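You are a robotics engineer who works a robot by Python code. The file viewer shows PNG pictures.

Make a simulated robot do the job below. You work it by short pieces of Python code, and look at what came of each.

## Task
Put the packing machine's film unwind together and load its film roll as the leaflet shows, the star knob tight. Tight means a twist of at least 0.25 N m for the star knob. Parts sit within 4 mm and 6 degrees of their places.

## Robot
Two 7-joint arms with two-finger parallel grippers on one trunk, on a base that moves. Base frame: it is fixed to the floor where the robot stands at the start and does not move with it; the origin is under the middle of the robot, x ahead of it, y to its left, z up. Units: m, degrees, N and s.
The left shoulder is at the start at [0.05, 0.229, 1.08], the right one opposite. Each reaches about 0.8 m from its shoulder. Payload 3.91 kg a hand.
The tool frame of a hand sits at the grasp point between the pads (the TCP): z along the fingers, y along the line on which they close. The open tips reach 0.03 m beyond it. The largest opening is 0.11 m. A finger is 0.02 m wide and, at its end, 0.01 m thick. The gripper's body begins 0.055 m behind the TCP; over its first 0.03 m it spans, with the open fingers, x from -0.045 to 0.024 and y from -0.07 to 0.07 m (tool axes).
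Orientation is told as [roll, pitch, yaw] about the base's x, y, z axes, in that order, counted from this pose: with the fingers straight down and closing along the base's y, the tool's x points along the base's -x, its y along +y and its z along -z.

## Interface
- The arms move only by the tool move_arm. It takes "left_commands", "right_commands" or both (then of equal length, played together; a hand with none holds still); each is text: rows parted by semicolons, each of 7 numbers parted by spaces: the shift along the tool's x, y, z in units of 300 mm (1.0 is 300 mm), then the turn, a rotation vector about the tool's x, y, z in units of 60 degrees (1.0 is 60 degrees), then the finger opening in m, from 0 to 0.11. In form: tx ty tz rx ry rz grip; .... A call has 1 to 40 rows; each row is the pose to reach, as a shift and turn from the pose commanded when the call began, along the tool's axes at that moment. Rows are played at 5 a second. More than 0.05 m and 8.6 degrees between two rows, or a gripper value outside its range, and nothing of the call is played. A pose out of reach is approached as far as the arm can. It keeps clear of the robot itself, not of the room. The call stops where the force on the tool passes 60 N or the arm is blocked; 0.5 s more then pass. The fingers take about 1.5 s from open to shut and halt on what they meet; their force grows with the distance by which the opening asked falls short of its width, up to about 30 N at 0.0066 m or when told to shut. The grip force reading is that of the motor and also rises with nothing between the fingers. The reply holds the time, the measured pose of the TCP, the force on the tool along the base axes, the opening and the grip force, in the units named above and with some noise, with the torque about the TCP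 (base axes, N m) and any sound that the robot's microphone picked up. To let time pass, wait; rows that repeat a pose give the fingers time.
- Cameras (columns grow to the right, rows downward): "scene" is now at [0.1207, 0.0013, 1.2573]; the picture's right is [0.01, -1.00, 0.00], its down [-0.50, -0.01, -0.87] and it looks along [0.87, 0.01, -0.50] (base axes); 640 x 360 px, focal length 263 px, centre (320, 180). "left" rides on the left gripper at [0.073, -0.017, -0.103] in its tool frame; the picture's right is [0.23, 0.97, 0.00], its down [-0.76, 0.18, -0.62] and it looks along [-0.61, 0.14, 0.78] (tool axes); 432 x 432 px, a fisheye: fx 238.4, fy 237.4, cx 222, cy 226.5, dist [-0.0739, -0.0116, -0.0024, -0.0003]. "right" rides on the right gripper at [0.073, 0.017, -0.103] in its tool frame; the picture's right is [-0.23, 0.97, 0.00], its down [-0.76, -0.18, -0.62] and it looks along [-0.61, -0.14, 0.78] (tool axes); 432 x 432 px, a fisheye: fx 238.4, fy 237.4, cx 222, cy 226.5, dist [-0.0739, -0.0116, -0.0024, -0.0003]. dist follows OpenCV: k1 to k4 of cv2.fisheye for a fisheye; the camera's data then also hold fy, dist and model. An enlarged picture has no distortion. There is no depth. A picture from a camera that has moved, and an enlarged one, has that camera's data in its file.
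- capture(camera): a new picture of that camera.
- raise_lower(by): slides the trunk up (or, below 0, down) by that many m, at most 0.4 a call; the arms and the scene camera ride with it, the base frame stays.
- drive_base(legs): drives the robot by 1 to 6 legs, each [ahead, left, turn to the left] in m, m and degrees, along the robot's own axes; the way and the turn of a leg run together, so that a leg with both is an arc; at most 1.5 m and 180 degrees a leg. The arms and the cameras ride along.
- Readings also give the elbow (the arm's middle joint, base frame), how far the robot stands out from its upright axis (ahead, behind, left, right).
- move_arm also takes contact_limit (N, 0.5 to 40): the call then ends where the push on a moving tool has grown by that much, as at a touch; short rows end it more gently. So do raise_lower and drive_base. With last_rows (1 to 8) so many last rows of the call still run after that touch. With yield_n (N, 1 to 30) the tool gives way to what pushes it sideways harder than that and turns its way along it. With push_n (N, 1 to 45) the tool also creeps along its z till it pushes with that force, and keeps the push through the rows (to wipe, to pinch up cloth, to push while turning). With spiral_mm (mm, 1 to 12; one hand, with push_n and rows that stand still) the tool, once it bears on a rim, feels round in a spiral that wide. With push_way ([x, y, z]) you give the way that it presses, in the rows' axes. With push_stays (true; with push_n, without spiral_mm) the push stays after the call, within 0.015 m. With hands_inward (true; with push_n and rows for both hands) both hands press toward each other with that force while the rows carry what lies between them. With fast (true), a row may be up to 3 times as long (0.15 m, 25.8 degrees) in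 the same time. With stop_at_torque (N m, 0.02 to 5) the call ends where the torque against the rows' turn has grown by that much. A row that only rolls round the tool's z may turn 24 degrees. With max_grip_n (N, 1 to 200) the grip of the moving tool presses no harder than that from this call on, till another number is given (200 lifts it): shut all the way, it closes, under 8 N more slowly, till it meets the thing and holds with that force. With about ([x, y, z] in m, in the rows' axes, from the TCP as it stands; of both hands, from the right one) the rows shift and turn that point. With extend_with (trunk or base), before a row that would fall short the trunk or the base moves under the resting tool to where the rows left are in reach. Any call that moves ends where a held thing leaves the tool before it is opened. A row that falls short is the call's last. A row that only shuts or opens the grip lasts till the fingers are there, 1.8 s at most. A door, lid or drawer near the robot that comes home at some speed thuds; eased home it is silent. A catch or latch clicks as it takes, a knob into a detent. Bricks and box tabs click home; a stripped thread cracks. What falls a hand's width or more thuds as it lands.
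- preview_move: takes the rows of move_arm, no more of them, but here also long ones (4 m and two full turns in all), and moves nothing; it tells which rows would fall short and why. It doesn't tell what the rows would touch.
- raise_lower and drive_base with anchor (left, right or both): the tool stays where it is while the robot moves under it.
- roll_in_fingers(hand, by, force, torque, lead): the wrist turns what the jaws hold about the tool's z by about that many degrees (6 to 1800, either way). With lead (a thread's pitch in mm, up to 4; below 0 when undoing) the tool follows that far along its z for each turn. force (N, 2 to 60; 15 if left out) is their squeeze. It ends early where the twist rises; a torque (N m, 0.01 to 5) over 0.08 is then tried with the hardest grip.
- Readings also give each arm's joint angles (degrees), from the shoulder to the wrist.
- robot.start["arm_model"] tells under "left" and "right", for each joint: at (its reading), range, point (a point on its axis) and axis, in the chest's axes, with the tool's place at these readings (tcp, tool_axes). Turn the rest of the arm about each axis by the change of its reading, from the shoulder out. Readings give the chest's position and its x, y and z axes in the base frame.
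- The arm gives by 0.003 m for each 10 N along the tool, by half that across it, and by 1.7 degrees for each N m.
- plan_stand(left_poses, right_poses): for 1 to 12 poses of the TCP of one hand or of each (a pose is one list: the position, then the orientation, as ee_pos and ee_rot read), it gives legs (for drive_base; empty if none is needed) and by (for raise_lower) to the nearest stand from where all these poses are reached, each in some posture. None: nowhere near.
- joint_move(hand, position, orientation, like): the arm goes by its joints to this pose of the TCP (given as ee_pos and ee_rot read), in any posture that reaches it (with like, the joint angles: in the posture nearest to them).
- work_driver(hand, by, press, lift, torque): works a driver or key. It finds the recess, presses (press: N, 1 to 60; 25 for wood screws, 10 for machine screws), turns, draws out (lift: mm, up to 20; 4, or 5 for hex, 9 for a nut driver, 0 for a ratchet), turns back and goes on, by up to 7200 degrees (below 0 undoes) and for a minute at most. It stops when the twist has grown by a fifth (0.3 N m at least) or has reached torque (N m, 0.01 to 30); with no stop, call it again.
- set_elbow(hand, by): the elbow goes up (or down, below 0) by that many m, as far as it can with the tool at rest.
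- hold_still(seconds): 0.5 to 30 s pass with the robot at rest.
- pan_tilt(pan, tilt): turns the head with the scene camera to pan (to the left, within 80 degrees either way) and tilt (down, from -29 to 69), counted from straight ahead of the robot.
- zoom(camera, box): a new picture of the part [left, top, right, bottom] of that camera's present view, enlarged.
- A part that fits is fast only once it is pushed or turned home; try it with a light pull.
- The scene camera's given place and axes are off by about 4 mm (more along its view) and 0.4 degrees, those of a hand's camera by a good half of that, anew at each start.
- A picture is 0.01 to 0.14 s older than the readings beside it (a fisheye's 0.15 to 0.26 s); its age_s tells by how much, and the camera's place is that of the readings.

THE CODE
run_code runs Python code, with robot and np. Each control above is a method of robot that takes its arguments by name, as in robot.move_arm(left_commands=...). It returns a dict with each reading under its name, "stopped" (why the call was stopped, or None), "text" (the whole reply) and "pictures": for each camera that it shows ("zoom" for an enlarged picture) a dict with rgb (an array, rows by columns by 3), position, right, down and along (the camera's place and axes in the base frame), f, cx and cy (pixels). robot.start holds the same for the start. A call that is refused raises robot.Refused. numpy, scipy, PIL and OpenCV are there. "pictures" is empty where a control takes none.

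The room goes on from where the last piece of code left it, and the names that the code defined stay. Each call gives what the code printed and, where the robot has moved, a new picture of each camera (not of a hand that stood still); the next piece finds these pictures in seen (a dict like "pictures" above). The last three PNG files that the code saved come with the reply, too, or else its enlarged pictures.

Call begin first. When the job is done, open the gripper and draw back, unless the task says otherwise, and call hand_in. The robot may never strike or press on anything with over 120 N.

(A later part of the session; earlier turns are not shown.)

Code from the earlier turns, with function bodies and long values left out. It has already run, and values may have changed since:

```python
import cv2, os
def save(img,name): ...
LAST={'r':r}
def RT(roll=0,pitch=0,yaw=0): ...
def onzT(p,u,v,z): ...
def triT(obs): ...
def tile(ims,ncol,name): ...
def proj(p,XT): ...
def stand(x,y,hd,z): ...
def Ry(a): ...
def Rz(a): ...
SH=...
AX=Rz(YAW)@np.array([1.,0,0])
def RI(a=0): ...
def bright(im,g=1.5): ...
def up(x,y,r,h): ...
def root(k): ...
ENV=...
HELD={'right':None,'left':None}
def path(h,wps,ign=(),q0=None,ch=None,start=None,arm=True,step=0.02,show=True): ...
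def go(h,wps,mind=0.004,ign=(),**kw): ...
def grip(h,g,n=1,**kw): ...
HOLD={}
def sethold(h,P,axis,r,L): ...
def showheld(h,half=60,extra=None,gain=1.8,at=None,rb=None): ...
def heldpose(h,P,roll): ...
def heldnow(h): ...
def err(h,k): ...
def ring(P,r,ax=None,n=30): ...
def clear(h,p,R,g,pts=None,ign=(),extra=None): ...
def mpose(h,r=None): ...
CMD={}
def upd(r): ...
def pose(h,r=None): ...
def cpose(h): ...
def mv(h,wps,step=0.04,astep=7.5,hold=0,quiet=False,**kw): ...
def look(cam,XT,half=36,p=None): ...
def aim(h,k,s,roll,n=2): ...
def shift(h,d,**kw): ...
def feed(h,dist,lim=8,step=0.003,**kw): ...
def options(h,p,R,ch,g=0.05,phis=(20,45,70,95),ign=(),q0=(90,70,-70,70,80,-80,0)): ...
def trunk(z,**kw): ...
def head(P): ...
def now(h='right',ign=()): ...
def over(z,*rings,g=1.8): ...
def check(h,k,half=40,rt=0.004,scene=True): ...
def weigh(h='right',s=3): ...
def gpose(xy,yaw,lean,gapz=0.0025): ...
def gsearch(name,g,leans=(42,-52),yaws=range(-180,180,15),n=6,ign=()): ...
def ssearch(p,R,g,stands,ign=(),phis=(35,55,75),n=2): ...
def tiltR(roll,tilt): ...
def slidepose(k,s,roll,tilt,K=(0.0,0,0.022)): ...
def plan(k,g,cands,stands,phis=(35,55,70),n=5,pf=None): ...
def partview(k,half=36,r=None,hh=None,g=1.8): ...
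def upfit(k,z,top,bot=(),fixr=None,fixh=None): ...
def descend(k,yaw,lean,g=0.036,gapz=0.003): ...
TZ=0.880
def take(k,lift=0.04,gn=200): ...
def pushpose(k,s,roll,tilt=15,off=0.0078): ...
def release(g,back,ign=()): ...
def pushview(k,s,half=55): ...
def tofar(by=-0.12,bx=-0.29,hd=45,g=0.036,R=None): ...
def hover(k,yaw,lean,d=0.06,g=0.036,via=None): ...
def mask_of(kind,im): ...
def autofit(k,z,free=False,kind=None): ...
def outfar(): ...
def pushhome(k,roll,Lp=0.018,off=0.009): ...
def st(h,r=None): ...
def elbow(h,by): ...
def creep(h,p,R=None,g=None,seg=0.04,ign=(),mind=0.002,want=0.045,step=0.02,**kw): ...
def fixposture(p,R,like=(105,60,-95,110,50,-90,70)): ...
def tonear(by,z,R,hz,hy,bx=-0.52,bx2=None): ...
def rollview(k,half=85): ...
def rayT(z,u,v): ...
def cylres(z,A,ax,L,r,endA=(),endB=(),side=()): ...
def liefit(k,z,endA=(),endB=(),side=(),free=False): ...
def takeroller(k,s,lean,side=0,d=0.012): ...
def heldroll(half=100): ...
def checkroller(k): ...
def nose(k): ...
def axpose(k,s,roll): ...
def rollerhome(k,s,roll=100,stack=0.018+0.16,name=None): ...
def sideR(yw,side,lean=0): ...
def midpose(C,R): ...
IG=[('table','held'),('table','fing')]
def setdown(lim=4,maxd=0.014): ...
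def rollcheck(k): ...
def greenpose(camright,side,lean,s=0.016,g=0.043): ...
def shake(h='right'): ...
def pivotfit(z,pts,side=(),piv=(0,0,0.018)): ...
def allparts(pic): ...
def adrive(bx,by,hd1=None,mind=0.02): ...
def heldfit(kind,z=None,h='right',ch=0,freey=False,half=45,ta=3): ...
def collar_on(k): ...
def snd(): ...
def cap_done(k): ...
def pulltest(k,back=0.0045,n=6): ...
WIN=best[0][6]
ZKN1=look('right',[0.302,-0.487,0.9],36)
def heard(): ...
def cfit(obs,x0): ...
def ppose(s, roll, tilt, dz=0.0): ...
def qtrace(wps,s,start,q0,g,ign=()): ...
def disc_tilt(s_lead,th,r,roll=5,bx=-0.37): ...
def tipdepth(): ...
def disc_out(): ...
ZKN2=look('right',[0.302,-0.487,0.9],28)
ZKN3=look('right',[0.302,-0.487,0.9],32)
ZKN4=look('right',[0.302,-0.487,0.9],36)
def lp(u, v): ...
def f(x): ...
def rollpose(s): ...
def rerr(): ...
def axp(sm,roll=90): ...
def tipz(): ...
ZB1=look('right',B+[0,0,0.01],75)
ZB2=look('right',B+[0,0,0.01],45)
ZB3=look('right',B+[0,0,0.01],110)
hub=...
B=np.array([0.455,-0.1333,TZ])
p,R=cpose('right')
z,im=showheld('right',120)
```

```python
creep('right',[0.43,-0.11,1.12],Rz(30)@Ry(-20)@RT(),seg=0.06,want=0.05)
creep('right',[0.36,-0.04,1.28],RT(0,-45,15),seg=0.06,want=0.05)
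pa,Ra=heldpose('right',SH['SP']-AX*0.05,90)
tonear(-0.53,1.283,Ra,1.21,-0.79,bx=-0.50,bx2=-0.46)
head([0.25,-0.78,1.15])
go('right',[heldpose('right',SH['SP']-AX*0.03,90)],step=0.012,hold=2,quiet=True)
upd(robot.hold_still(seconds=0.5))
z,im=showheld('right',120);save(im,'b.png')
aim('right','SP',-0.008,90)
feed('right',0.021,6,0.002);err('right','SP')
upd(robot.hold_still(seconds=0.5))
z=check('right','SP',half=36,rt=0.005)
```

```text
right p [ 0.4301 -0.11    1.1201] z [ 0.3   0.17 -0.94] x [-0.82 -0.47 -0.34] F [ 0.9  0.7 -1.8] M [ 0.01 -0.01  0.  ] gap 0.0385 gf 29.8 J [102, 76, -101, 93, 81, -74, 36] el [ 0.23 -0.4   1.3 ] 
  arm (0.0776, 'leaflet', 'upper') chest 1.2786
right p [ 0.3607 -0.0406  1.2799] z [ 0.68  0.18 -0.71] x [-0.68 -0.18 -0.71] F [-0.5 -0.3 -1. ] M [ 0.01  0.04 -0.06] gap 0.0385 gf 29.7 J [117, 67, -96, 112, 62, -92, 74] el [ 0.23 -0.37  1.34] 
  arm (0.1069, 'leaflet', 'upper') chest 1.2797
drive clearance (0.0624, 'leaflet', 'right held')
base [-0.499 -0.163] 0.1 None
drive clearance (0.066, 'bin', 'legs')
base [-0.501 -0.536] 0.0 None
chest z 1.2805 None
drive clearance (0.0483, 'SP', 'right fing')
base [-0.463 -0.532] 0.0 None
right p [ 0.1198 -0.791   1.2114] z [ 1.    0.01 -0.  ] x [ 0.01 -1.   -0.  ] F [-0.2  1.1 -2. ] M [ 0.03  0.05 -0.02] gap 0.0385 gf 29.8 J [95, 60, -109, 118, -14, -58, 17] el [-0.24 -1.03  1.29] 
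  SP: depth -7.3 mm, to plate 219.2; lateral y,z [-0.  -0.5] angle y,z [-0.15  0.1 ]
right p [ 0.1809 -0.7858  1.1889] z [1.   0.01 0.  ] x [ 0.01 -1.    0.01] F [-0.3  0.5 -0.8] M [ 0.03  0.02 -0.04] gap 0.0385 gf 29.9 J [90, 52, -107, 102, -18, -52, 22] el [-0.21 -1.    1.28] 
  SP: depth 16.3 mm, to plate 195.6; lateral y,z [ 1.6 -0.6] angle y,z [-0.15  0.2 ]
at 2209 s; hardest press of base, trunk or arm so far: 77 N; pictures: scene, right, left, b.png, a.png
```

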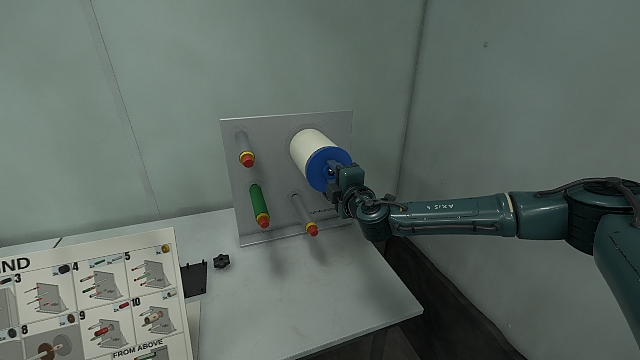

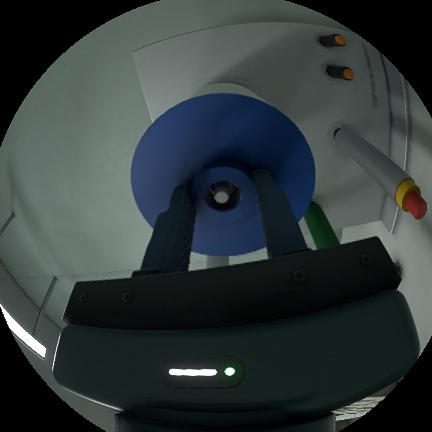

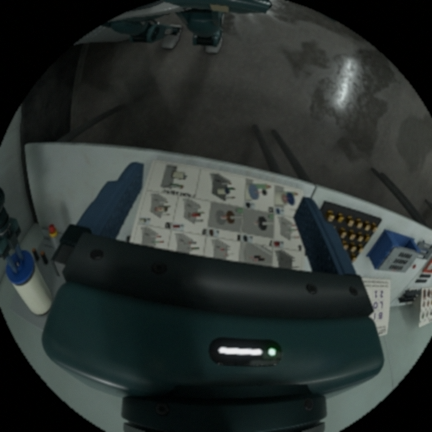

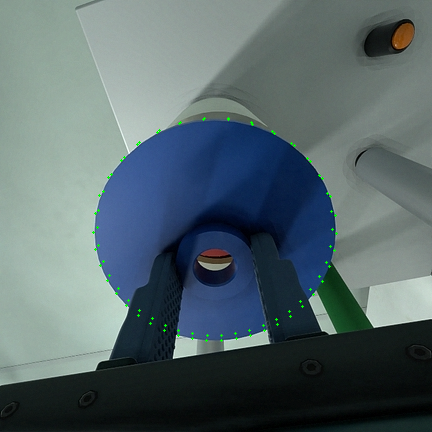

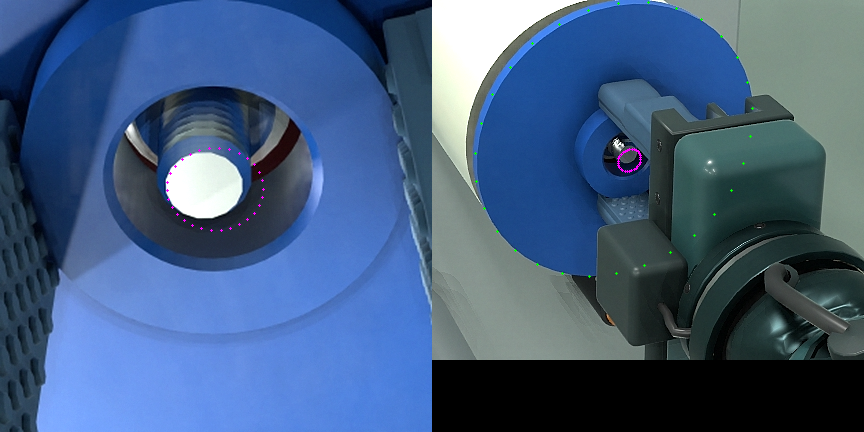

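```python
shift('right',[0,0.0002,0.0009],quiet=True)
feed('right',0.026,10,0.001);s,lat=err('right','SP');print(heard())
if s>0.028:
    feed('right',0.004,14,0.0005);s,lat=err('right','SP');print(heard())
upd(robot.hold_still(seconds=0.5))
z=check('right','SP',half=40,rt=0.005)
```

```text
right p [ 0.1953 -0.786   1.1898] z [ 1.    0.01 -0.  ] x [ 0.01 -1.    0.01] F [-2.3 -1.9  0.5] M [-0.    0.03 -0.04] gap 0.0385 gf 30.2 J [89, 50, -106, 99, -18, -51, 21] el [-0.2  -0.99  1.28] stopped in row 21 (right hand): the force on the tool changed by as much as was asked; the commanded pose now 
  SP: depth 30.6 mm, to plate 181.3; lateral y,z [1.2 0.2] angle y,z [-0.25  0.  ]
[]
right p [ 0.1953 -0.786   1.1898] z [ 1.    0.01 -0.  ] x [ 0.01 -1.    0.01] F [-10.5  -5.5   0.9] M [ 0.02  0.09 -0.04] gap 0.0385 gf 30.3 J [89, 50, -106, 98, -17, -50, 21] el [-0.2  -0.99  1.28] 
  SP: depth 30.6 mm, to plate 181.3; lateral y,z [1.2 0.2] angle y,z [-0.25  0.  ]
[]
at 2217 s; hardest press of base, trunk or arm so far: 77 N; pictures: scene, right, a.png
```

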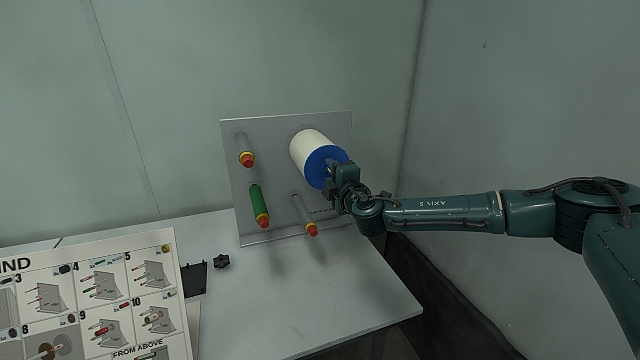

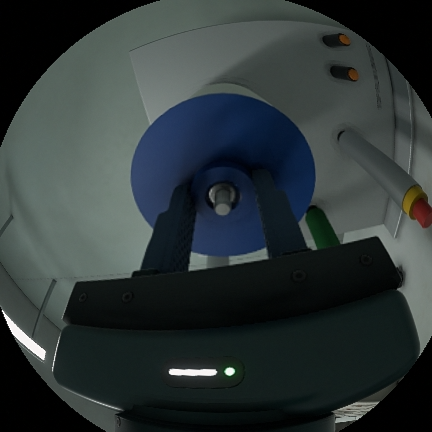

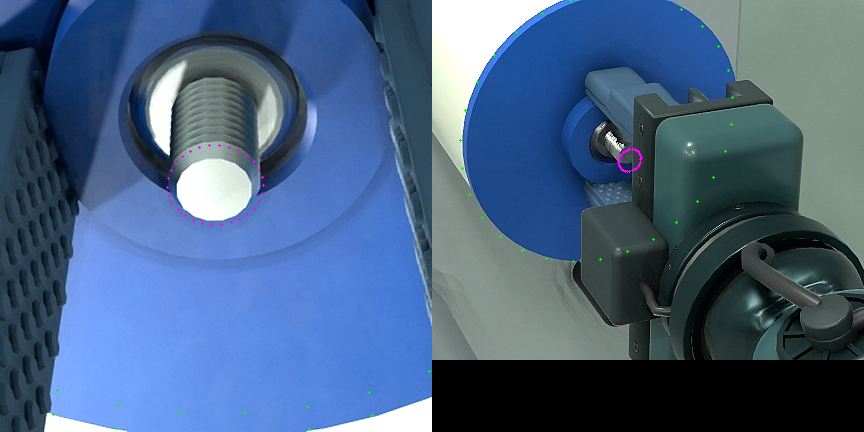

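```python
p,R=cpose('right');mv('right',[(p-AX*0.002,R)],hold=2,quiet=True)
grip('right',0.056);HELD['right']=None;CMD.clear()
p,R=cpose('right');mv('right',[(p-AX*0.075,R)],step=0.012,hold=2)
ENV['flg']=('cyl',root('SP')-AX*0.186,root('SP')-AX*0.18,0.0625);ENV['fhub']=('cyl',root('SP')-AX*0.196,root('SP')-AX*0.18,0.02)
upd(robot.hold_still(seconds=0.5))
z=look('right',SH['SP']+AX*0.02,75);zs=look('scene',SH['SP']+AX*0.06,45)
tile([over(z,ring(root('SP')-AX*0.186,0.0625),ring(SH['SP'],0.005),g=1.3),bright(zs['rgb'],1.2)[:,104:536]],2,'b.png')
KC,e=triT([(ZKN1,232,247),(ZKN2,254,238),(ZKN3,255,248),(ZKN4,256,230)]);print(KC,e)
def star(x,y,zz,ph,R=0.025,a=0.0032,n=72):
    t=np.linspace(0,2*np.pi,n,endpoint=False);r=R-a+a*np.cos(6*(t-ph));return np.c_[x+r*np.cos(t),y+r*np.sin(t),np.full(n,zz)]
ZS=[ZKN2,ZKN3,ZKN4]
def kmask(z):
    m=mask_of('dark',z['rgb']).astype(np.uint8);m=cv2.morphologyEx(m,cv2.MORPH_OPEN,np.ones((5,5),np.uint8));return m
best=[]
for ph in np.radians(np.arange(0,60,3)):
    sc=0
    for z_,pts in ((ZKN3,[(117,228),(136,158),(240,314),(352,320),(390,260),(280,162)]),(ZKN4,[(116,138),(116,210),(260,298),(368,302),(396,245),(255,139)])):
        P=proj(z_,star(KC[0],KC[1],KC[2],ph,n=360));sc+=sum(np.linalg.norm(P-np.array(q_),axis=1).min()**2 for q_ in pts)
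    best.append((sc,np.degrees(ph)))
best.sort();print(best[:3]);PH=np.radians(best[0][1])
tile([over(z_,star(*KC,PH),star(KC[0],KC[1],KC[2]-0.012,PH),g=2) for z_ in [ZKN1]+ZS],4,'a.png')
```

```text
right p [ 0.1945 -0.7875  1.195 ] z [ 1.    0.01 -0.  ] x [ 0.01 -1.    0.01] F [-1.4  0.1  0.1] M [ 0.02 -0.03 -0.03] gap 0.0564 gf 0.0 J [90, 50, -106, 99, -17, -50, 21] el [-0.2  -0.99  1.28] 
right p [ 0.1229 -0.7888  1.1888] z [1.   0.01 0.  ] x [ 0.01 -1.    0.01] F [-0.2 -0.4  0.6] M [-0.01  0.02  0.01] gap 0.0564 gf 0.0 J [89, 59, -107, 116, -19, -59, 19] el [-0.24 -1.02  1.27] 
[ 0.3032 -0.4844  0.9039] [0.0009 0.0015 0.0009 0.0005]
[(np.float64(108.46305034522234), np.float64(3.0000000000000004)), (np.float64(146.99762990830388), np.float64(6.000000000000001)), (np.float64(237.09518299794593), np.float64(0.0))]
at 2223 s; hardest press of base, trunk or arm so far: 77 N; pictures: scene, right, b.png, a.png
```

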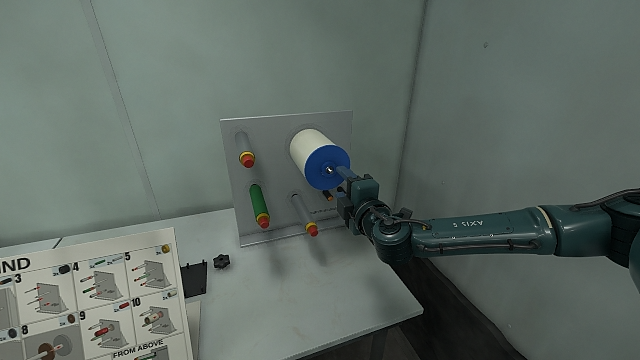

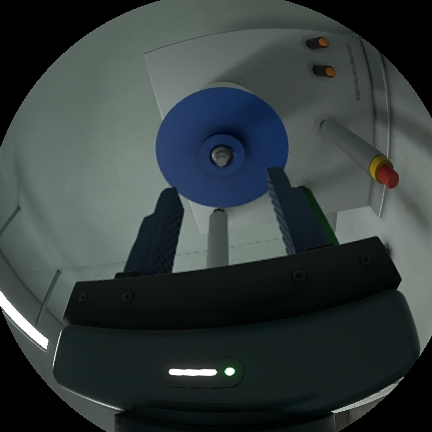

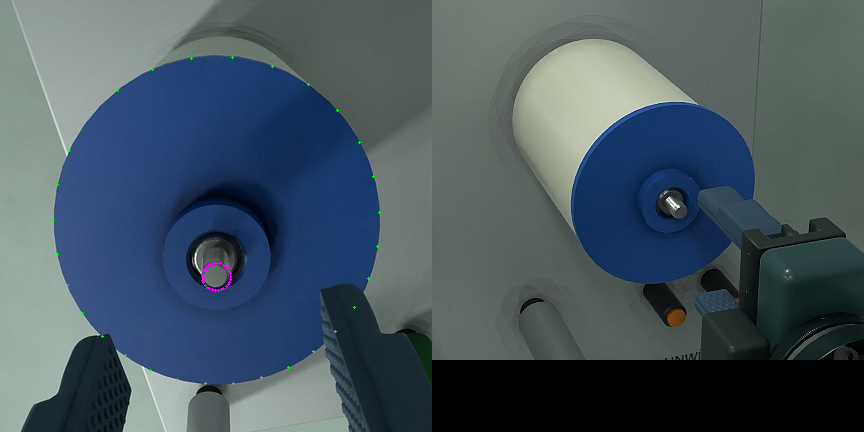

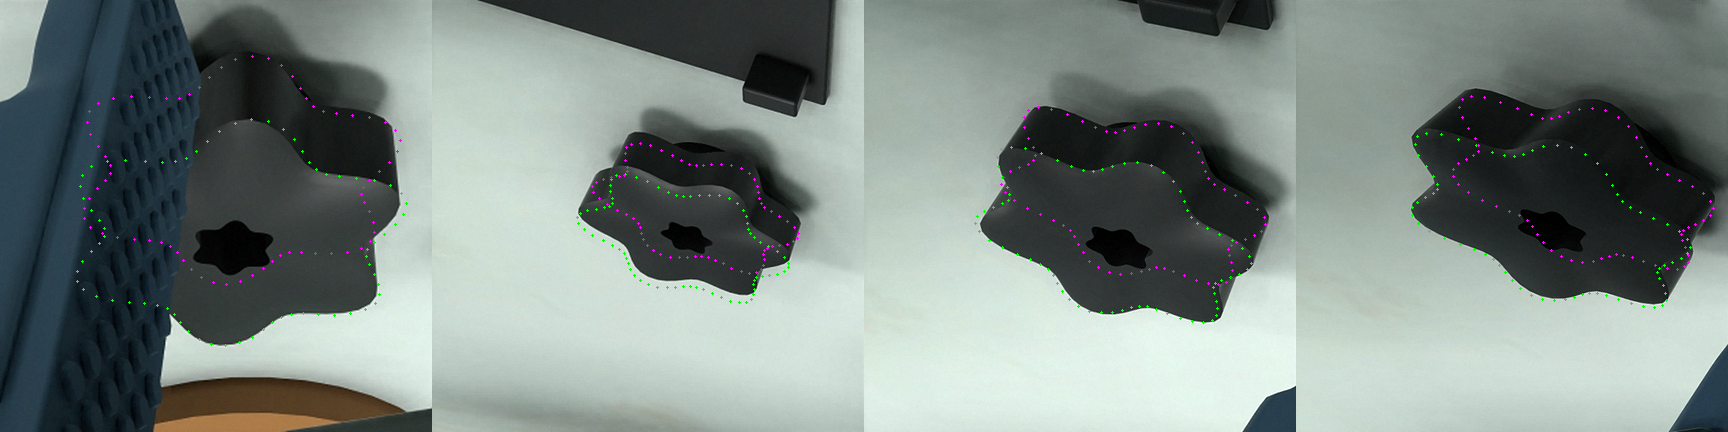

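```python
ENV['knob']=up(KC[0],KC[1],0.025,0.024)
res=[]
stands=[(-0.384,-0.39,0,1.23),(-0.35,-0.39,0,1.25),(-0.33,-0.39,10,1.25),(-0.33,-0.34,0,1.283),(-0.31,-0.36,20,1.283),(-0.28,-0.14,36,1.283),(-0.31,-0.14,30,1.283),(-0.33,-0.18,25,1.283),(-0.30,-0.10,36,1.283),(-0.33,-0.10,30,1.283)]
for yaw in (4,64,-56):
    p=np.array([KC[0],KC[1],TZ+0.006+0.03]);R=RT(0,0,yaw)
    print(yaw,clear('right',p,R,0.056,None,('knob',('table','fing')))[:3])
    for s in stands:
        for phi in (45,60,75):
            o=[options('right',p+[0,0,dz],R,stand(*s),0.056,phis=(phi,),ign=('knob',),q0=(90,40,-115,60,100,-60,40)) for dz in (0,0.03)]
            if all(o): res.append((min(a[0][3][0] for a in o),yaw,s,phi,o[0][0][1].tolist(),o[1][0][1].tolist(),[a[0][3][1:] for a in o]))
res.sort(key=lambda a:-a[0])
for r in [r for r in res if r[1]==4][:8]+[r for r in res if r[1]==-56][:5]: print(r)
```

```text
4 [(0.0028, 'rack', 'fing'), (0.0372, 'rS2', 'body'), (0.0492, 'S2', 'body')]
64 [(0.0158, 'rack', 'fing'), (0.016, 'rS2', 'cam'), (0.028, 'S2', 'cam')]
-56 [(0.0119, 'rack', 'fing'), (0.0365, 'rS2', 'body'), (0.0485, 'S2', 'body')]
(0.0336, 4, (-0.31, -0.14, 30, 1.283), 75, [33, 80, -57, 72, 89, -65, 15], [39, 84, -61, 75, 91, -68, 16], [('leaflet', 'fore'), ('kS1', 'fore')])
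(0.0315, 4, (-0.3, -0.1, 36, 1.283), 45, [-12, 96, -36, 72, 115, -48, 3], [-2, 100, -45, 75, 117, -50, 3], [('leaflet', 'fore'), ('cS1', 'fore')])
(0.027, 4, (-0.33, -0.18, 25, 1.283), 75, [66, 68, -91, 65, 91, -66, 18], [74, 70, -96, 69, 93, -68, 19], [('leaflet', 'fore'), ('kS1', 'fore')])
(0.0268, 4, (-0.28, -0.14, 36, 1.283), 75, [118, 100, -145, 83, 88, -62, 18], [108, 102, -131, 86, 88, -67, 18], [('kS1', 'fore'), ('kS1', 'fore')])
(0.0262, 4, (-0.31, -0.14, 30, 1.283), 45, [104, 78, -145, 72, 109, -52, 12], [111, 81, -145, 75, 103, -59, 14], [('kS1', 'fore'), ('kS1', 'fore')])
(0.0262, 4, (-0.31, -0.14, 30, 1.283), 60, [87, 81, -123, 72, 102, -56, 14], [111, 81, -145, 75, 103, -58, 14], [('kS1', 'fore'), ('kS1', 'fore')])
(0.0253, 4, (-0.3, -0.1, 36, 1.283), 60, [95, 94, -131, 72, 102, -56, 6], [60, 96, -94, 75, 103, -58, 7], [('leaflet', 'fore'), ('leaflet', 'fore')])
(0.0236, 4, (-0.3, -0.1, 36, 1.283), 75, [113, 96, -145, 72, 98, -59, 7], [116, 101, -137, 75, 91, -68, 8], [('leaflet', 'fore'), ('leaflet', 'fore')])
(0.0336, -56, (-0.31, -0.14, 30, 1.283), 75, [33, 80, -57, 72, 89, -65, 75], [39, 84, -61, 75, 91, -68, 76], [('leaflet', 'fore'), ('kS1', 'fore')])
(0.0314, -56, (-0.3, -0.1, 36, 1.283), 45, [-11, 96, -36, 72, 115, -48, 63], [-2, 100, -45, 75, 117, -50, 63], [('leaflet', 'fore'), ('cS1', 'fore')])
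(0.027, -56, (-0.33, -0.18, 25, 1.283), 75, [66, 68, -91, 65, 91, -66, 78], [74, 70, -96, 69, 93, -68, 79], [('leaflet', 'fore'), ('kS1', 'fore')])
(0.0267, -56, (-0.28, -0.14, 36, 1.283), 75, [118, 100, -145, 83, 88, -62, 78], [108, 102, -131, 86, 88, -67, 78], [('kS1', 'fore'), ('kS1', 'fore')])
(0.0262, -56, (-0.31, -0.14, 30, 1.283), 45, [104, 78, -145, 72, 109, -52, 72], [111, 81, -145, 75, 103, -59, 74], [('kS1', 'fore'), ('kS1', 'fore')])
at 2223 s; hardest press of base, trunk or arm so far: 77 N; pictures: none, as the robot has not moved
```

```python
for r in [r for r in res if r[1]==4 and r[2][1]<-0.3][:6]: print(r)
res2=[]
stands=[(-0.35,-0.39,0,1.25),(-0.33,-0.42,10,1.25),(-0.33,-0.34,0,1.283),(-0.31,-0.36,20,1.283),(-0.33,-0.45,0,1.23),(-0.31,-0.14,30,1.283),(-0.30,-0.06,30,1.283),(-0.30,-0.02,25,1.283),(-0.33,-0.06,20,1.283)]
for yaw,lean in ((4,0),(4,12),(-56,0),(-56,12),(-56,22)):
    p,R=gpose(KC,yaw,lean,0.007)
    for s in stands:
        for phi in (45,60,75):
            o=[options('right',p+[0,0,dz],R,stand(*s),0.056,phis=(phi,),ign=('knob',),q0=(90,40,-115,60,100,-60,40)) for dz in (0,0.03)]
            if all(o): res2.append((min(a[0][3][0] for a in o),yaw,lean,s,phi,o[0][0][1].tolist(),o[1][0][1].tolist(),[a[0][3][1:] for a in o]))
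res2.sort(key=lambda a:-a[0])
for key in ((4,0),(4,12),(-56,0),(-56,12),(-56,22)):
    for r in [r for r in res2 if r[1:3]==key][:4]: print(r)
```

```text
(0.0094, 4, (-0.33, -0.39, 10, 1.25), 75, [82, 19, -107, 47, 98, -71, 33], [85, 21, -107, 50, 99, -73, 34], [('kS1', 'fore'), ('kS1', 'fore')])
(-0.0007, 4, (-0.33, -0.39, 10, 1.25), 60, [87, 17, -122, 47, 112, -65, 31], [91, 19, -122, 50, 113, -67, 33], [('kS1', 'fore'), ('kS1', 'fore')])
(-0.0038, 4, (-0.33, -0.39, 10, 1.25), 45, [92, 13, -137, 47, 128, -60, 28], [96, 15, -137, 50, 128, -61, 29], [('kS1', 'fore'), ('kS1', 'fore')])
(-0.0155, 4, (-0.31, -0.36, 20, 1.283), 75, [79, 44, -105, 69, 90, -65, 43], [83, 46, -107, 73, 92, -68, 44], [('kS1', 'fore'), ('kS1', 'fore')])
(-0.0323, 4, (-0.31, -0.36, 20, 1.283), 45, [97, 35, -142, 69, 118, -49, 38], [102, 36, -143, 73, 119, -51, 38], [('kS1', 'fore'), ('kS1', 'fore')])
(-0.0344, 4, (-0.31, -0.36, 20, 1.283), 60, [89, 40, -125, 69, 103, -57, 41], [94, 42, -126, 73, 104, -59, 42], [('kS1', 'fore'), ('kS1', 'fore')])
(0.0332, 4, 0, (-0.31, -0.14, 30, 1.283), 75, [33, 81, -57, 72, 90, -65, 15], [39, 84, -61, 75, 91, -68, 16], [('leaflet', 'fore'), ('kS1', 'fore')])
(0.0261, 4, 0, (-0.31, -0.14, 30, 1.283), 45, [104, 78, -145, 72, 109, -52, 12], [112, 81, -145, 75, 103, -59, 14], [('kS1', 'fore'), ('kS1', 'fore')])
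(0.0261, 4, 0, (-0.31, -0.14, 30, 1.283), 60, [88, 81, -123, 72, 102, -56, 14], [112, 81, -145, 75, 103, -59, 14], [('kS1', 'fore'), ('kS1', 'fore')])
(0.0161, 4, 0, (-0.3, -0.06, 30, 1.283), 45, [103, 83, -145, 63, 114, -54, -3], [113, 88, -145, 67, 105, -61, 1], [('leaflet', 'fore'), ('leaflet', 'fore')])
(0.0405, 4, 12, (-0.35, -0.39, 0, 1.25), 75, [81, 4, -108, 35, 94, -61, 30], [84, 6, -107, 40, 94, -64, 32], [('leaflet', 'fore'), ('kS1', 'fore')])
(0.0357, 4, 12, (-0.35, -0.39, 0, 1.25), 60, [85, 2, -122, 35, 108, -57, 29], [89, 4, -122, 40, 108, -59, 31], [('leaflet', 'fore'), ('kS1', 'fore')])
(0.034, 4, 12, (-0.35, -0.39, 0, 1.25), 45, [88, -1, -137, 35, 124, -53, 26], [93, 1, -136, 40, 124, -54, 28], [('leaflet', 'fore'), ('kS1', 'fore')])
(0.0324, 4, 12, (-0.31, -0.14, 30, 1.283), 60, [109, 88, -145, 83, 90, -44, 23], [-7, 94, -26, 87, 91, -46, 23], [('leaflet', 'fore'), ('kS1', 'fore')])
(0.0332, -56, 0, (-0.31, -0.14, 30, 1.283), 75, [33, 81, -57, 72, 90, -65, 75], [39, 84, -61, 75, 91, -68, 76], [('leaflet', 'fore'), ('kS1', 'fore')])
(0.026, -56, 0, (-0.31, -0.14, 30, 1.283), 45, [104, 78, -145, 72, 109, -52, 72], [112, 81, -145, 75, 103, -59, 74], [('kS1', 'fore'), ('kS1', 'fore')])
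(0.026, -56, 0, (-0.31, -0.14, 30, 1.283), 60, [88, 81, -123, 72, 102, -56, 74], [112, 81, -145, 75, 103, -59, 74], [('kS1', 'fore'), ('kS1', 'fore')])
(0.0162, -56, 0, (-0.3, -0.06, 30, 1.283), 45, [102, 83, -145, 63, 114, -54, 57], [113, 88, -145, 67, 105, -61, 61], [('leaflet', 'fore'), ('leaflet', 'fore')])
(0.0207, -56, 12, (-0.33, -0.42, 10, 1.25), 75, [82, 13, -108, 49, 85, -73, 105], [86, 15, -107, 52, 86, -76, 106], [('leaflet', 'fore'), ('kS1', 'fore')])
(0.0156, -56, 12, (-0.31, -0.14, 30, 1.283), 45, [106, 80, -145, 82, 85, -52, 93], [114, 84, -145, 85, 82, -59, 92], [('leaflet', 'fore'), ('leaflet', 'fore')])
(0.0147, -56, 12, (-0.33, -0.42, 10, 1.25), 45, [93, 7, -137, 49, 113, -61, 103], [97, 8, -137, 52, 114, -63, 104], [('kS1', 'fore'), ('kS1', 'fore')])
(0.0146, -56, 12, (-0.31, -0.14, 30, 1.283), 60, [98, 81, -134, 82, 82, -54, 93], [114, 84, -145, 85, 82, -59, 92], [('leaflet', 'fore'), ('leaflet', 'fore')])
(0.0138, -56, 22, (-0.33, -0.42, 10, 1.25), 75, [82, 11, -109, 51, 75, -77, 113], [85, 13, -108, 55, 76, -79, 113], [('leaflet', 'fore'), ('leaflet', 'fore')])
(0.0091, -56, 22, (-0.33, -0.42, 10, 1.25), 60, [88, 8, -123, 51, 88, -70, 114], [91, 10, -123, 55, 89, -72, 114], [('leaflet', 'fore'), ('leaflet', 'fore')])
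(0.008, -56, 22, (-0.31, -0.36, 20, 1.283), 45, [97, 28, -142, 77, 88, -56, 128], [102, 29, -143, 80, 90, -58, 127], [('kS1', 'fore'), ('kS1', 'fore')])
(0.0034, -56, 22, (-0.33, -0.42, 10, 1.25), 45, [92, 4, -137, 51, 102, -64, 113], [97, 5, -137, 55, 102, -66, 113], [('leaflet', 'fore'), ('leaflet', 'fore')])
at 2223 s; hardest press of base, trunk or arm so far: 77 N; pictures: none, as the robot has not moved
```

```python
go('right',[([0.08,-0.68,1.15],RI(90),0.056),([0.07,-0.63,1.07],Ry(30)@RI(90),0.056)],step=0.02,astep=5,quiet=True)
trunk(1.24,anchor='right')
go('right',[([0.07,-0.62,1.02],Ry(60)@RI(70),0.056),([0.08,-0.60,0.98],RT(0,-8,35),0.056)],step=0.02,astep=5,hold=2,quiet=True)
adrive(-0.352,-0.39)
head([0.25,-0.55,0.98])
pg,Rg=gpose(KC,4,12,0.007)
WIN2=[(w_[0],w_[1],0.056) for w_ in WIN[:3]]+[([0.245,-0.49,0.942],gpose([0,0],18,11)[1],0.056),(pg+[-0.004,0,0.027],Rg,0.056)]
path('right',WIN2+[(pg,Rg,0.056)],ign=(('table','fing'),('knob','fing'),('rack','fing')),step=0.01)
```

```text
chest z 1.2425 None
body (-0.0221, 'leaflet', 'right wrist')
base [-0.35  -0.393] -0.3 None
right p [ 0.0777 -0.5969  0.982 ] z [ 0.11  0.08 -0.99] x [-0.81 -0.57 -0.14] F [-0.5  0.2  0.7] M [ 0.03  0.02 -0.01] gap 0.0564 gf 0.1 J [77, 54, -87, 114, 77, -79, 25] el [-0.11 -0.86  1.19] 
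path 32 [(0.0105, ('leaflet', 'body'), 11), (0.0109, ('kS2', 'body'), 8), (0.0165, ('cS2', 'body'), 20)] ikerr 0 margin 27 q [ 75.4   4.2 -85.8  35.6  73.  -69.4  29.3]
at 2238 s; hardest press of base, trunk or arm so far: 77 N; pictures: scene, right, left
```

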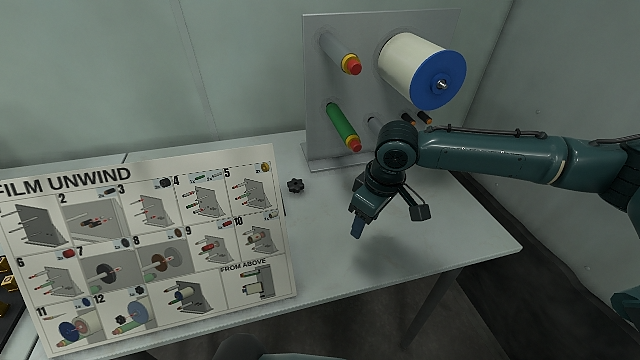

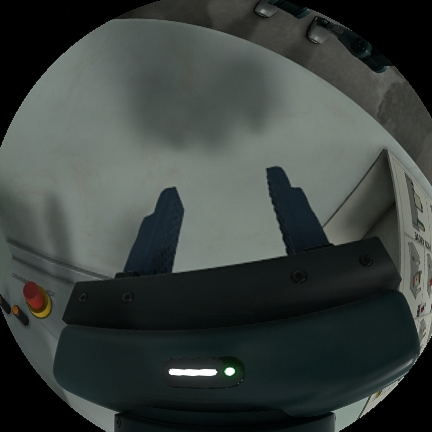

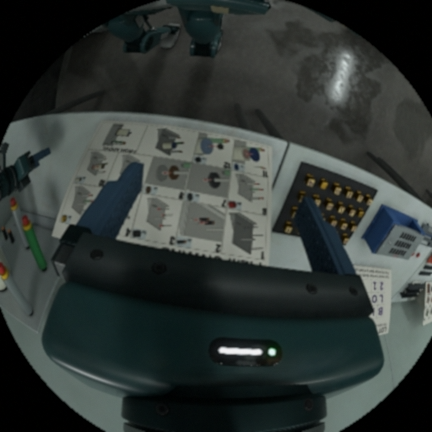

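```python
elbow('right',0.06)
for ww in WIN2:
    creep('right',ww[0],ww[1],0.056,step=0.012,contact_limit=8,want=0.0)
    if LAST['r']['stopped']: break
upd(robot.hold_still(seconds=0.5))
z=look('right',KC-[0,0,0.005],45);save(over(z,star(*KC,PH),star(KC[0],KC[1],KC[2]-0.012,PH),g=2),'a.png');now()
```

```text
right p [ 0.0786 -0.5977  0.9819] z [ 0.11  0.08 -0.99] x [-0.81 -0.57 -0.14] F [-0.6  0.8  0.1] M [-0.01 -0.02  0.02] gap 0.0564 gf 0.2 J [97, 52, -112, 114, 84, -66, 27] el [-0.1  -0.86  1.26] 
right p [ 0.1149 -0.5548  0.9501] z [ 0.12  0.08 -0.99] x [-0.81 -0.57 -0.14] F [-0.2 -0.5 -0.1] M [-0.01 -0.01  0.01] gap 0.0564 gf 0.1 J [94, 41, -113, 104, 84, -63, 30] el [-0.05 -0.81  1.24] 
  arm (0.0787, 'kS2', 'fore') chest 1.2308
right p [ 0.1598 -0.52    0.94  ] z [ 0.12  0.08 -0.99] x [-0.81 -0.57 -0.14] F [ 0.   0.5 -0.2] M [-0.01 -0.04  0.01] gap 0.0564 gf 0.0 J [91, 31, -110, 90, 87, -63, 26] el [-0.03 -0.77  1.23] 
  arm (0.0501, 'leaflet', 'fore') chest 1.2308
right p [ 0.1899 -0.5     0.9398] z [ 0.14  0.08 -0.99] x [-0.85 -0.49 -0.16] F [-0.3 -0.2  1.4] M [-0.01 -0.03  0.  ] gap 0.0564 gf 0.0 J [89, 25, -109, 81, 88, -62, 27] el [-0.01 -0.74  1.22] 
  arm (0.0316, 'leaflet', 'fore') chest 1.2365
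right p [ 0.2448 -0.49    0.9421] z [ 0.18  0.06 -0.98] x [-0.93 -0.31 -0.19] F [ 0.6 -0.2  0. ] M [ 0.03  0.   -0.01] gap 0.0564 gf 0.2 J [87, 17, -106, 65, 89, -64, 31] el [ 0.   -0.7   1.21] 
  arm (0.0342, 'leaflet', 'fore') chest 1.2365
right p [ 0.2957 -0.4847  0.945 ] z [ 0.21  0.01 -0.98] x [-0.98 -0.07 -0.21] F [ 0.2  0.2 -0.2] M [ 0.02 -0.02 -0.02] gap 0.0564 gf 0.0 J [84, 7, -104, 43, 90, -66, 34] el [ 0.01 -0.64  1.2 ] 
  arm (0.0443, 'leaflet', 'fore') chest 1.2365
clear now [(0.0109, 'knob', 'fing'), (0.0189, 'rack', 'fing'), (0.0283, 'rS2', 'body')]
at 2255 s; hardest press of base, trunk or arm so far: 77 N; pictures: scene, right, a.png
```

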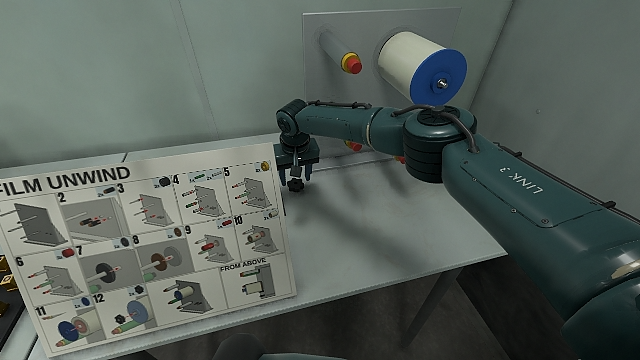

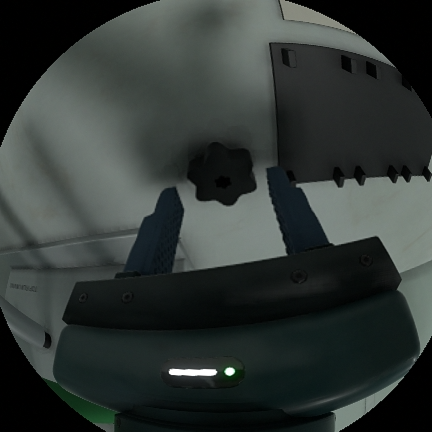

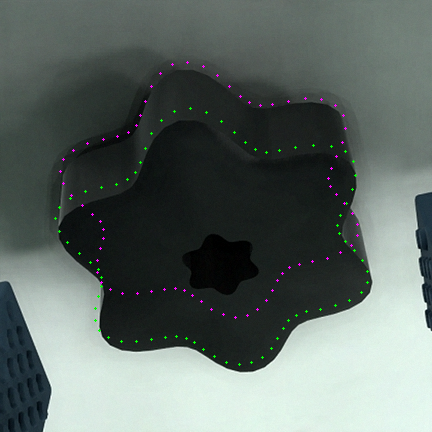

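```python
k2=onzT(z,221,264,0.904);print(k2)
KC=np.array([k2[0],k2[1],0.904]);ENV['knob']=up(KC[0],KC[1],0.025,0.024)
pg,Rg=gpose(KC,4,12,0.007)
creep('right',pg+[-0.002,0,0.024],Rg,0.054,step=0.01,ign=('knob',),want=0)
creep('right',pg,Rg,0.054,step=0.005,ign=('knob',),mind=0.001,contact_limit=6,want=0)
assert not LAST['r']['stopped']
z=take('knob',lift=0.028)
z,im=showheld('right',55,gain=2.5);save(im,'a.png')
```

```text
[ 0.3057 -0.4842  0.904 ]
right p [ 0.2999 -0.4844  0.9423] z [ 0.21  0.01 -0.98] x [-0.98 -0.06 -0.21] F [-0.1  0.1 -0.4] M [ 0.01  0.01 -0.01] gap 0.0538 gf 0.1 J [84, 6, -103, 40, 90, -66, 32] el [ 0.01 -0.63  1.19] 
  arm (0.0446, 'leaflet', 'fore') chest 1.2365
right p [ 0.3022 -0.4841  0.9184] z [ 0.21  0.02 -0.98] x [-0.98 -0.06 -0.21] F [-0.   0.1 -0.1] M [ 0.01 -0.02 -0.03] gap 0.0538 gf 0.1 J [81, 3, -103, 34, 90, -64, 30] el [ 0.   -0.62  1.18] 
  arm (0.0438, 'kS2', 'fore') chest 1.2365
right p [ 0.3022 -0.4841  0.9184] z [ 0.21  0.02 -0.98] x [-0.98 -0.06 -0.21] F [ 0.7  0.3 -0.7] M [ 0.03 -0.01  0.01] gap 0.0468 gf 30.4 J [81, 3, -103, 34, 90, -64, 30] el [ 0.   -0.62  1.18] 
raw in-hand [ 0.0047 -0.0004  0.0382] [ 0.2113 -0.0034  0.9774]
right p [ 0.3022 -0.484   0.9463] z [ 0.21  0.02 -0.98] x [-0.98 -0.06 -0.21] F [ 0.7 -0.2  0.2] M [ 0.01  0.01 -0.02] gap 0.0468 gf 29.6 J [85, 5, -105, 38, 93, -66, 32] el [ 0.01 -0.63  1.2 ] 
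  arm (0.0442, 'leaflet', 'fore') chest 1.2353
at 2260 s; hardest press of base, trunk or arm so far: 77 N; pictures: scene, right, a.png
```

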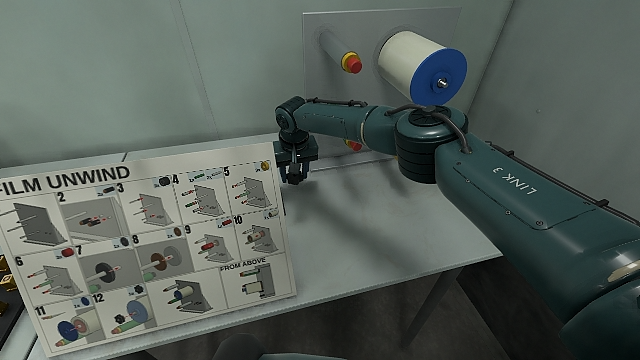

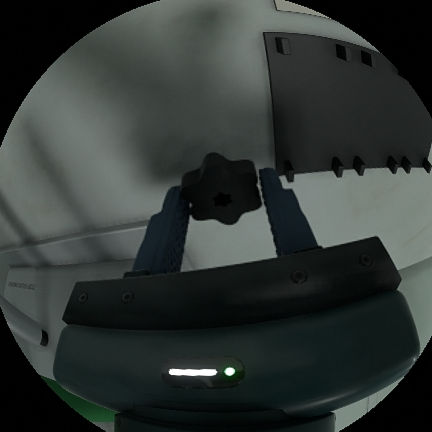

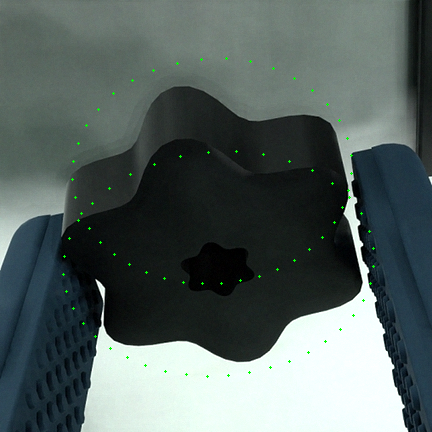

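```python
for ww in WIN2[-2::-1]:
    creep('right',np.array(ww[0])+[0,0,0.002],ww[1],step=0.012,contact_limit=8,want=0)
    assert not LAST['r']['stopped']
R=gpose([0,0],45,12)[1];H=HOLD['right']
tgt=np.array([0.10,-0.63,TZ])
creep('right',tgt-R@H['c']+[0,0,0.03],R,step=0.015,want=0,ign=IG)
mv('right',[(tgt-R@H['c']+[0,0,0.006],R)],step=0.005,hold=2,quiet=True)
setdown(3,0.012)
c,a=heldnow('right');print(c,a)
grip('right',0.062);HELD['right']=None;ENV['knob']=up(c[0],c[1],0.025,0.024)
CMD.clear();p,R=cpose('right');go('right',[(p+[0,0,0.035],R)],step=0.01,ign=('knob',('table','fing')),quiet=True)
go('right',[([c[0],c[1],0.95],RT(0,0,45))],step=0.01,hold=2)
adrive(-0.43,-0.41)
upd(robot.hold_still(seconds=0.5))
KC=np.array([c[0],c[1],0.904]);PH2=PH+np.radians(41)
z=look('right',KC-[0,0,0.005],45);save(over(z,star(*KC,PH2),star(KC[0],KC[1],KC[2]-0.012,PH2),g=2),'a.png')
```

```text
right p [ 0.2451 -0.49    0.9438] z [ 0.18  0.06 -0.98] x [-0.93 -0.31 -0.19] F [ 0.1 -0.2 -0.8] M [-0.01  0.01  0.01] gap 0.0468 gf 29.6 J [88, 17, -108, 65, 91, -63, 31] el [-0.   -0.7   1.22] 
  arm (0.0331, 'leaflet', 'fore') chest 1.2302
right p [ 0.1898 -0.4999  0.9422] z [ 0.13  0.07 -0.99] x [-0.86 -0.49 -0.15] F [0.2 1.4 0. ] M [-0.02  0.02 -0.01] gap 0.0468 gf 30.2 J [91, 25, -110, 82, 90, -63, 28] el [-0.01 -0.74  1.23] 
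  arm (0.0277, 'leaflet', 'fore') chest 1.23
right p [ 0.1601 -0.5203  0.9421] z [ 0.11  0.08 -0.99] x [-0.81 -0.57 -0.14] F [-0.9  0.4 -0.8] M [-0.04  0.01 -0.02] gap 0.0468 gf 30.0 J [92, 31, -110, 90, 88, -63, 25] el [-0.03 -0.77  1.23] 
  arm (0.0505, 'leaflet', 'fore') chest 1.23
right p [ 0.1152 -0.5551  0.952 ] z [ 0.11  0.08 -0.99] x [-0.81 -0.57 -0.14] F [ 0.6  0.  -0.7] M [-0.   -0.06 -0.02] gap 0.0468 gf 30.2 J [93, 41, -112, 103, 84, -63, 29] el [-0.05 -0.81  1.24] 
  arm (0.0788, 'kS2', 'fore') chest 1.2366
right p [ 0.0976 -0.6328  0.9486] z [ 0.15  0.15 -0.98] x [-0.69 -0.7  -0.21] F [-0.2  0.2  0.2] M [0.02 0.02 0.  ] gap 0.0468 gf 29.9 J [93, 57, -113, 109, 83, -58, 8] el [-0.12 -0.87  1.24] 
  arm (0.1013, 'kS2', 'fore') chest 1.2366
right p [ 0.0992 -0.6331  0.9186] z [ 0.15  0.15 -0.98] x [-0.69 -0.69 -0.21] F [ 0.3 -0.3  0. ] M [0.02 0.02 0.  ] gap 0.0468 gf 30.3 J [90, 55, -115, 107, 80, -54, 9] el [-0.11 -0.87  1.23] stopped in row 10 (right hand): the force on the tool changed by as much as was asked; the commanded pose now 
[ 0.1016 -0.6307  0.8802] [-0.0037 -0.0037 -1.    ]
right p [ 0.0992 -0.6332  0.9185] z [ 0.15  0.15 -0.98] x [-0.69 -0.69 -0.21] F [ 0.2 -0.7  0.1] M [-0.02  0.01 -0.02] gap 0.062 gf 0.0 J [90, 55, -115, 107, 80, -54, 9] el [-0.11 -0.87  1.23] 
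right p [ 0.1015 -0.6303  0.95  ] z [ 0.  0. -1.] x [-0.71 -0.7  -0.  ] F [ 0.4  0.6 -0.1] M [ 0.03 -0.03 -0.02] gap 0.062 gf 0.1 J [94, 48, -113, 102, 88, -70, 9] el [-0.08 -0.84  1.24] 
body (0.0149, 'knob', 'right fing')
base [-0.433 -0.412] -0.1 None
right p [ 0.0995 -0.6291  0.9487] z [ 0.  0. -1.] x [-0.71 -0.7  -0.  ] F [0.  0.  0.4] M [ 0.02  0.05 -0.02] gap 0.062 gf 0.0 J [92, 36, -111, 80, 95, -70, -2] el [-0.12 -0.81  1.24]
at 2284 s; hardest press of base, trunk or arm so far: 77 N; pictures: scene, right, left, a.png
```

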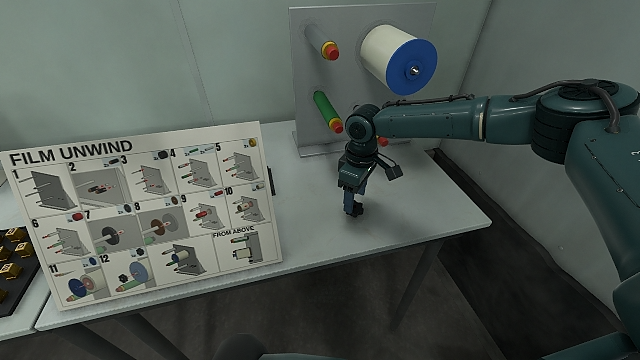

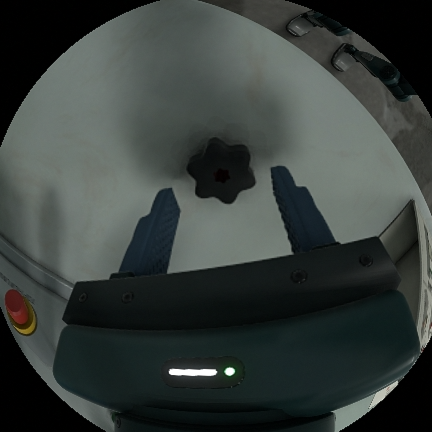

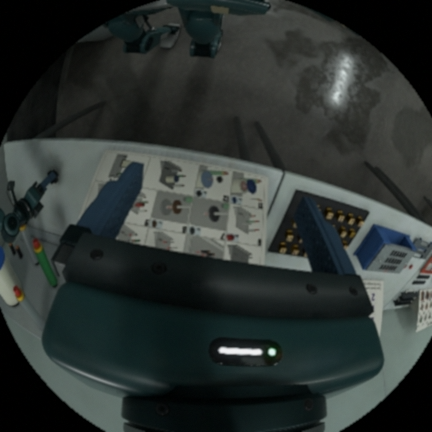

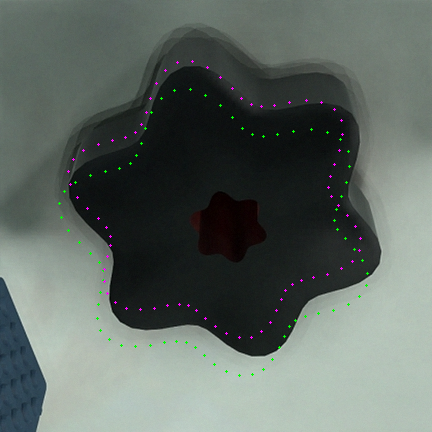

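```python
z1=z
k2=onzT(z,228,227,0.904);print(k2)
go('right',[([k2[0]-0.02,k2[1]-0.02,0.96],RT(0,-15,45))],step=0.01,hold=3,quiet=True);upd(robot.hold_still(seconds=0.5))
z2=look('right',k2-[0,0,0.005],45)
KC=np.array([k2[0],k2[1],0.904])
best=[]
for ph in np.radians(np.arange(0,60,1)):
    P=proj(z1,star(*KC,ph,n=360));best.append((sum(np.linalg.norm(P-np.array(q_),axis=1).min()**2 for q_ in [(69,190),(190,66),(355,112),(378,268),(262,357),(115,320),(137,146),(255,105),(348,195),(305,303),(190,325),(110,250)]),np.degrees(ph)))
best.sort();print(best[:2]);PH2=np.radians(best[0][1])
tile([over(z_,star(*KC,PH2),star(KC[0],KC[1],KC[2]-0.013,PH2),g=2) for z_ in (z1,z2)],2,'a.png')
```

```text
[ 0.098  -0.6309  0.904 ]
[(np.float64(42.282196278937214), np.float64(44.0)), (np.float64(44.83179136443586), np.float64(45.0))]
at 2286 s; hardest press of base, trunk or arm so far: 77 N; pictures: scene, right, a.png
```

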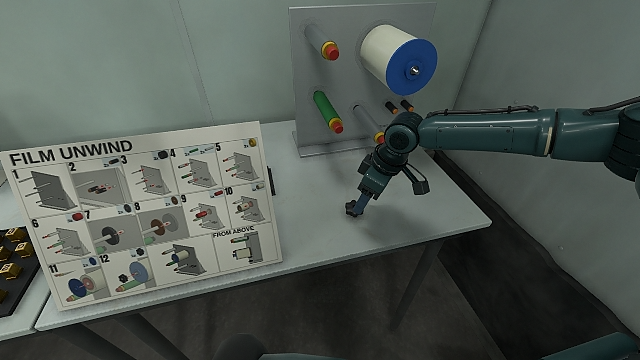

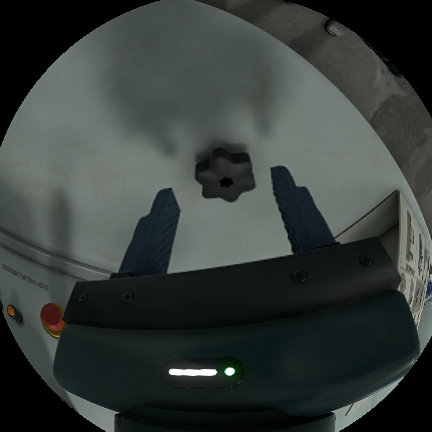

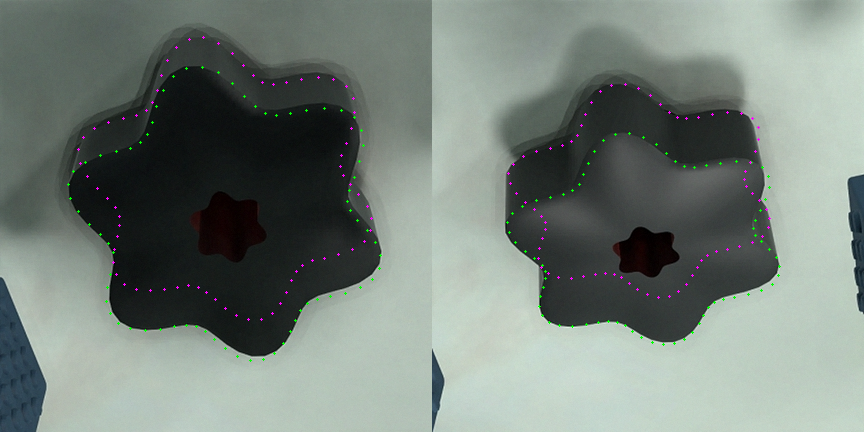

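```python
ENV['knob']=up(KC[0],KC[1],0.025,0.024);R=RT(0,0,44)
go('right',[([KC[0],KC[1],0.95],R,0.06)],step=0.01,hold=2,quiet=True)
for i in range(2): mv('right',[([KC[0],KC[1],0.94],R,0.06)],hold=2,quiet=True)
mv('right',[([KC[0],KC[1],0.9155],R,0.06)],step=0.005,contact_limit=6,hold=1)
upd(robot.hold_still(seconds=0.5))
z=look('right',KC-[0,0,0.005],50);im0=over(z,star(*KC,PH2),star(KC[0],KC[1],KC[2]-0.013,PH2),g=2.5)
z=take('knob',lift=0.04)
def knobview(half=50,g=2.5):
    p,R=pose('right');H=HOLD['right'];top=p+R@(H['c']-H['a']*0.024)
    z=look('right',top,half);t=np.linspace(0,2*np.pi,72,endpoint=False);r=0.0218+0.0032*np.cos(6*t)
    S=lambda d:(H['c']-H['a']*d+np.c_[r*np.cos(t),r*np.sin(t),0*t])@R.T+p
    return z,over(z,S(0.024),S(0.011),g=g)
z,im=knobview();tile([im0,im],2,'a.png')
```

```text
right p [ 0.0979 -0.6309  0.9154] z [-0. -0. -1.] x [-0.72 -0.69  0.  ] F [-0.3  0.7 -0.6] M [ 0.01 -0.02  0.01] gap 0.0599 gf 0.1 J [89, 35, -113, 79, 94, -67, -1] el [-0.12 -0.81  1.22] 
right p [ 0.0979 -0.6309  0.9154] z [ 0.  0. -1.] x [-0.72 -0.69 -0.01] F [-0.4 -0.5  0.1] M [ 0.01 -0.03 -0.02] gap 0.0467 gf 29.9 J [89, 36, -113, 79, 94, -67, -1] el [-0.12 -0.81  1.22] 
raw in-hand [ 0.0001 -0.0001  0.0354] [ 0.0052 -0.0017  1.    ]
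right p [ 0.0981 -0.6309  0.9552] z [ 0.    0.01 -1.  ] x [-0.72 -0.69 -0.01] F [-0.   0.6  0. ] M [ 0.01 -0.01 -0.02] gap 0.0467 gf 30.1 J [93, 37, -111, 82, 95, -71, 0] el [-0.13 -0.81  1.24] 
  arm (0.0756, 'kS2', 'fore') chest 1.2321
at 2294 s; hardest press of base, trunk or arm so far: 77 N; pictures: scene, right, a.png
```

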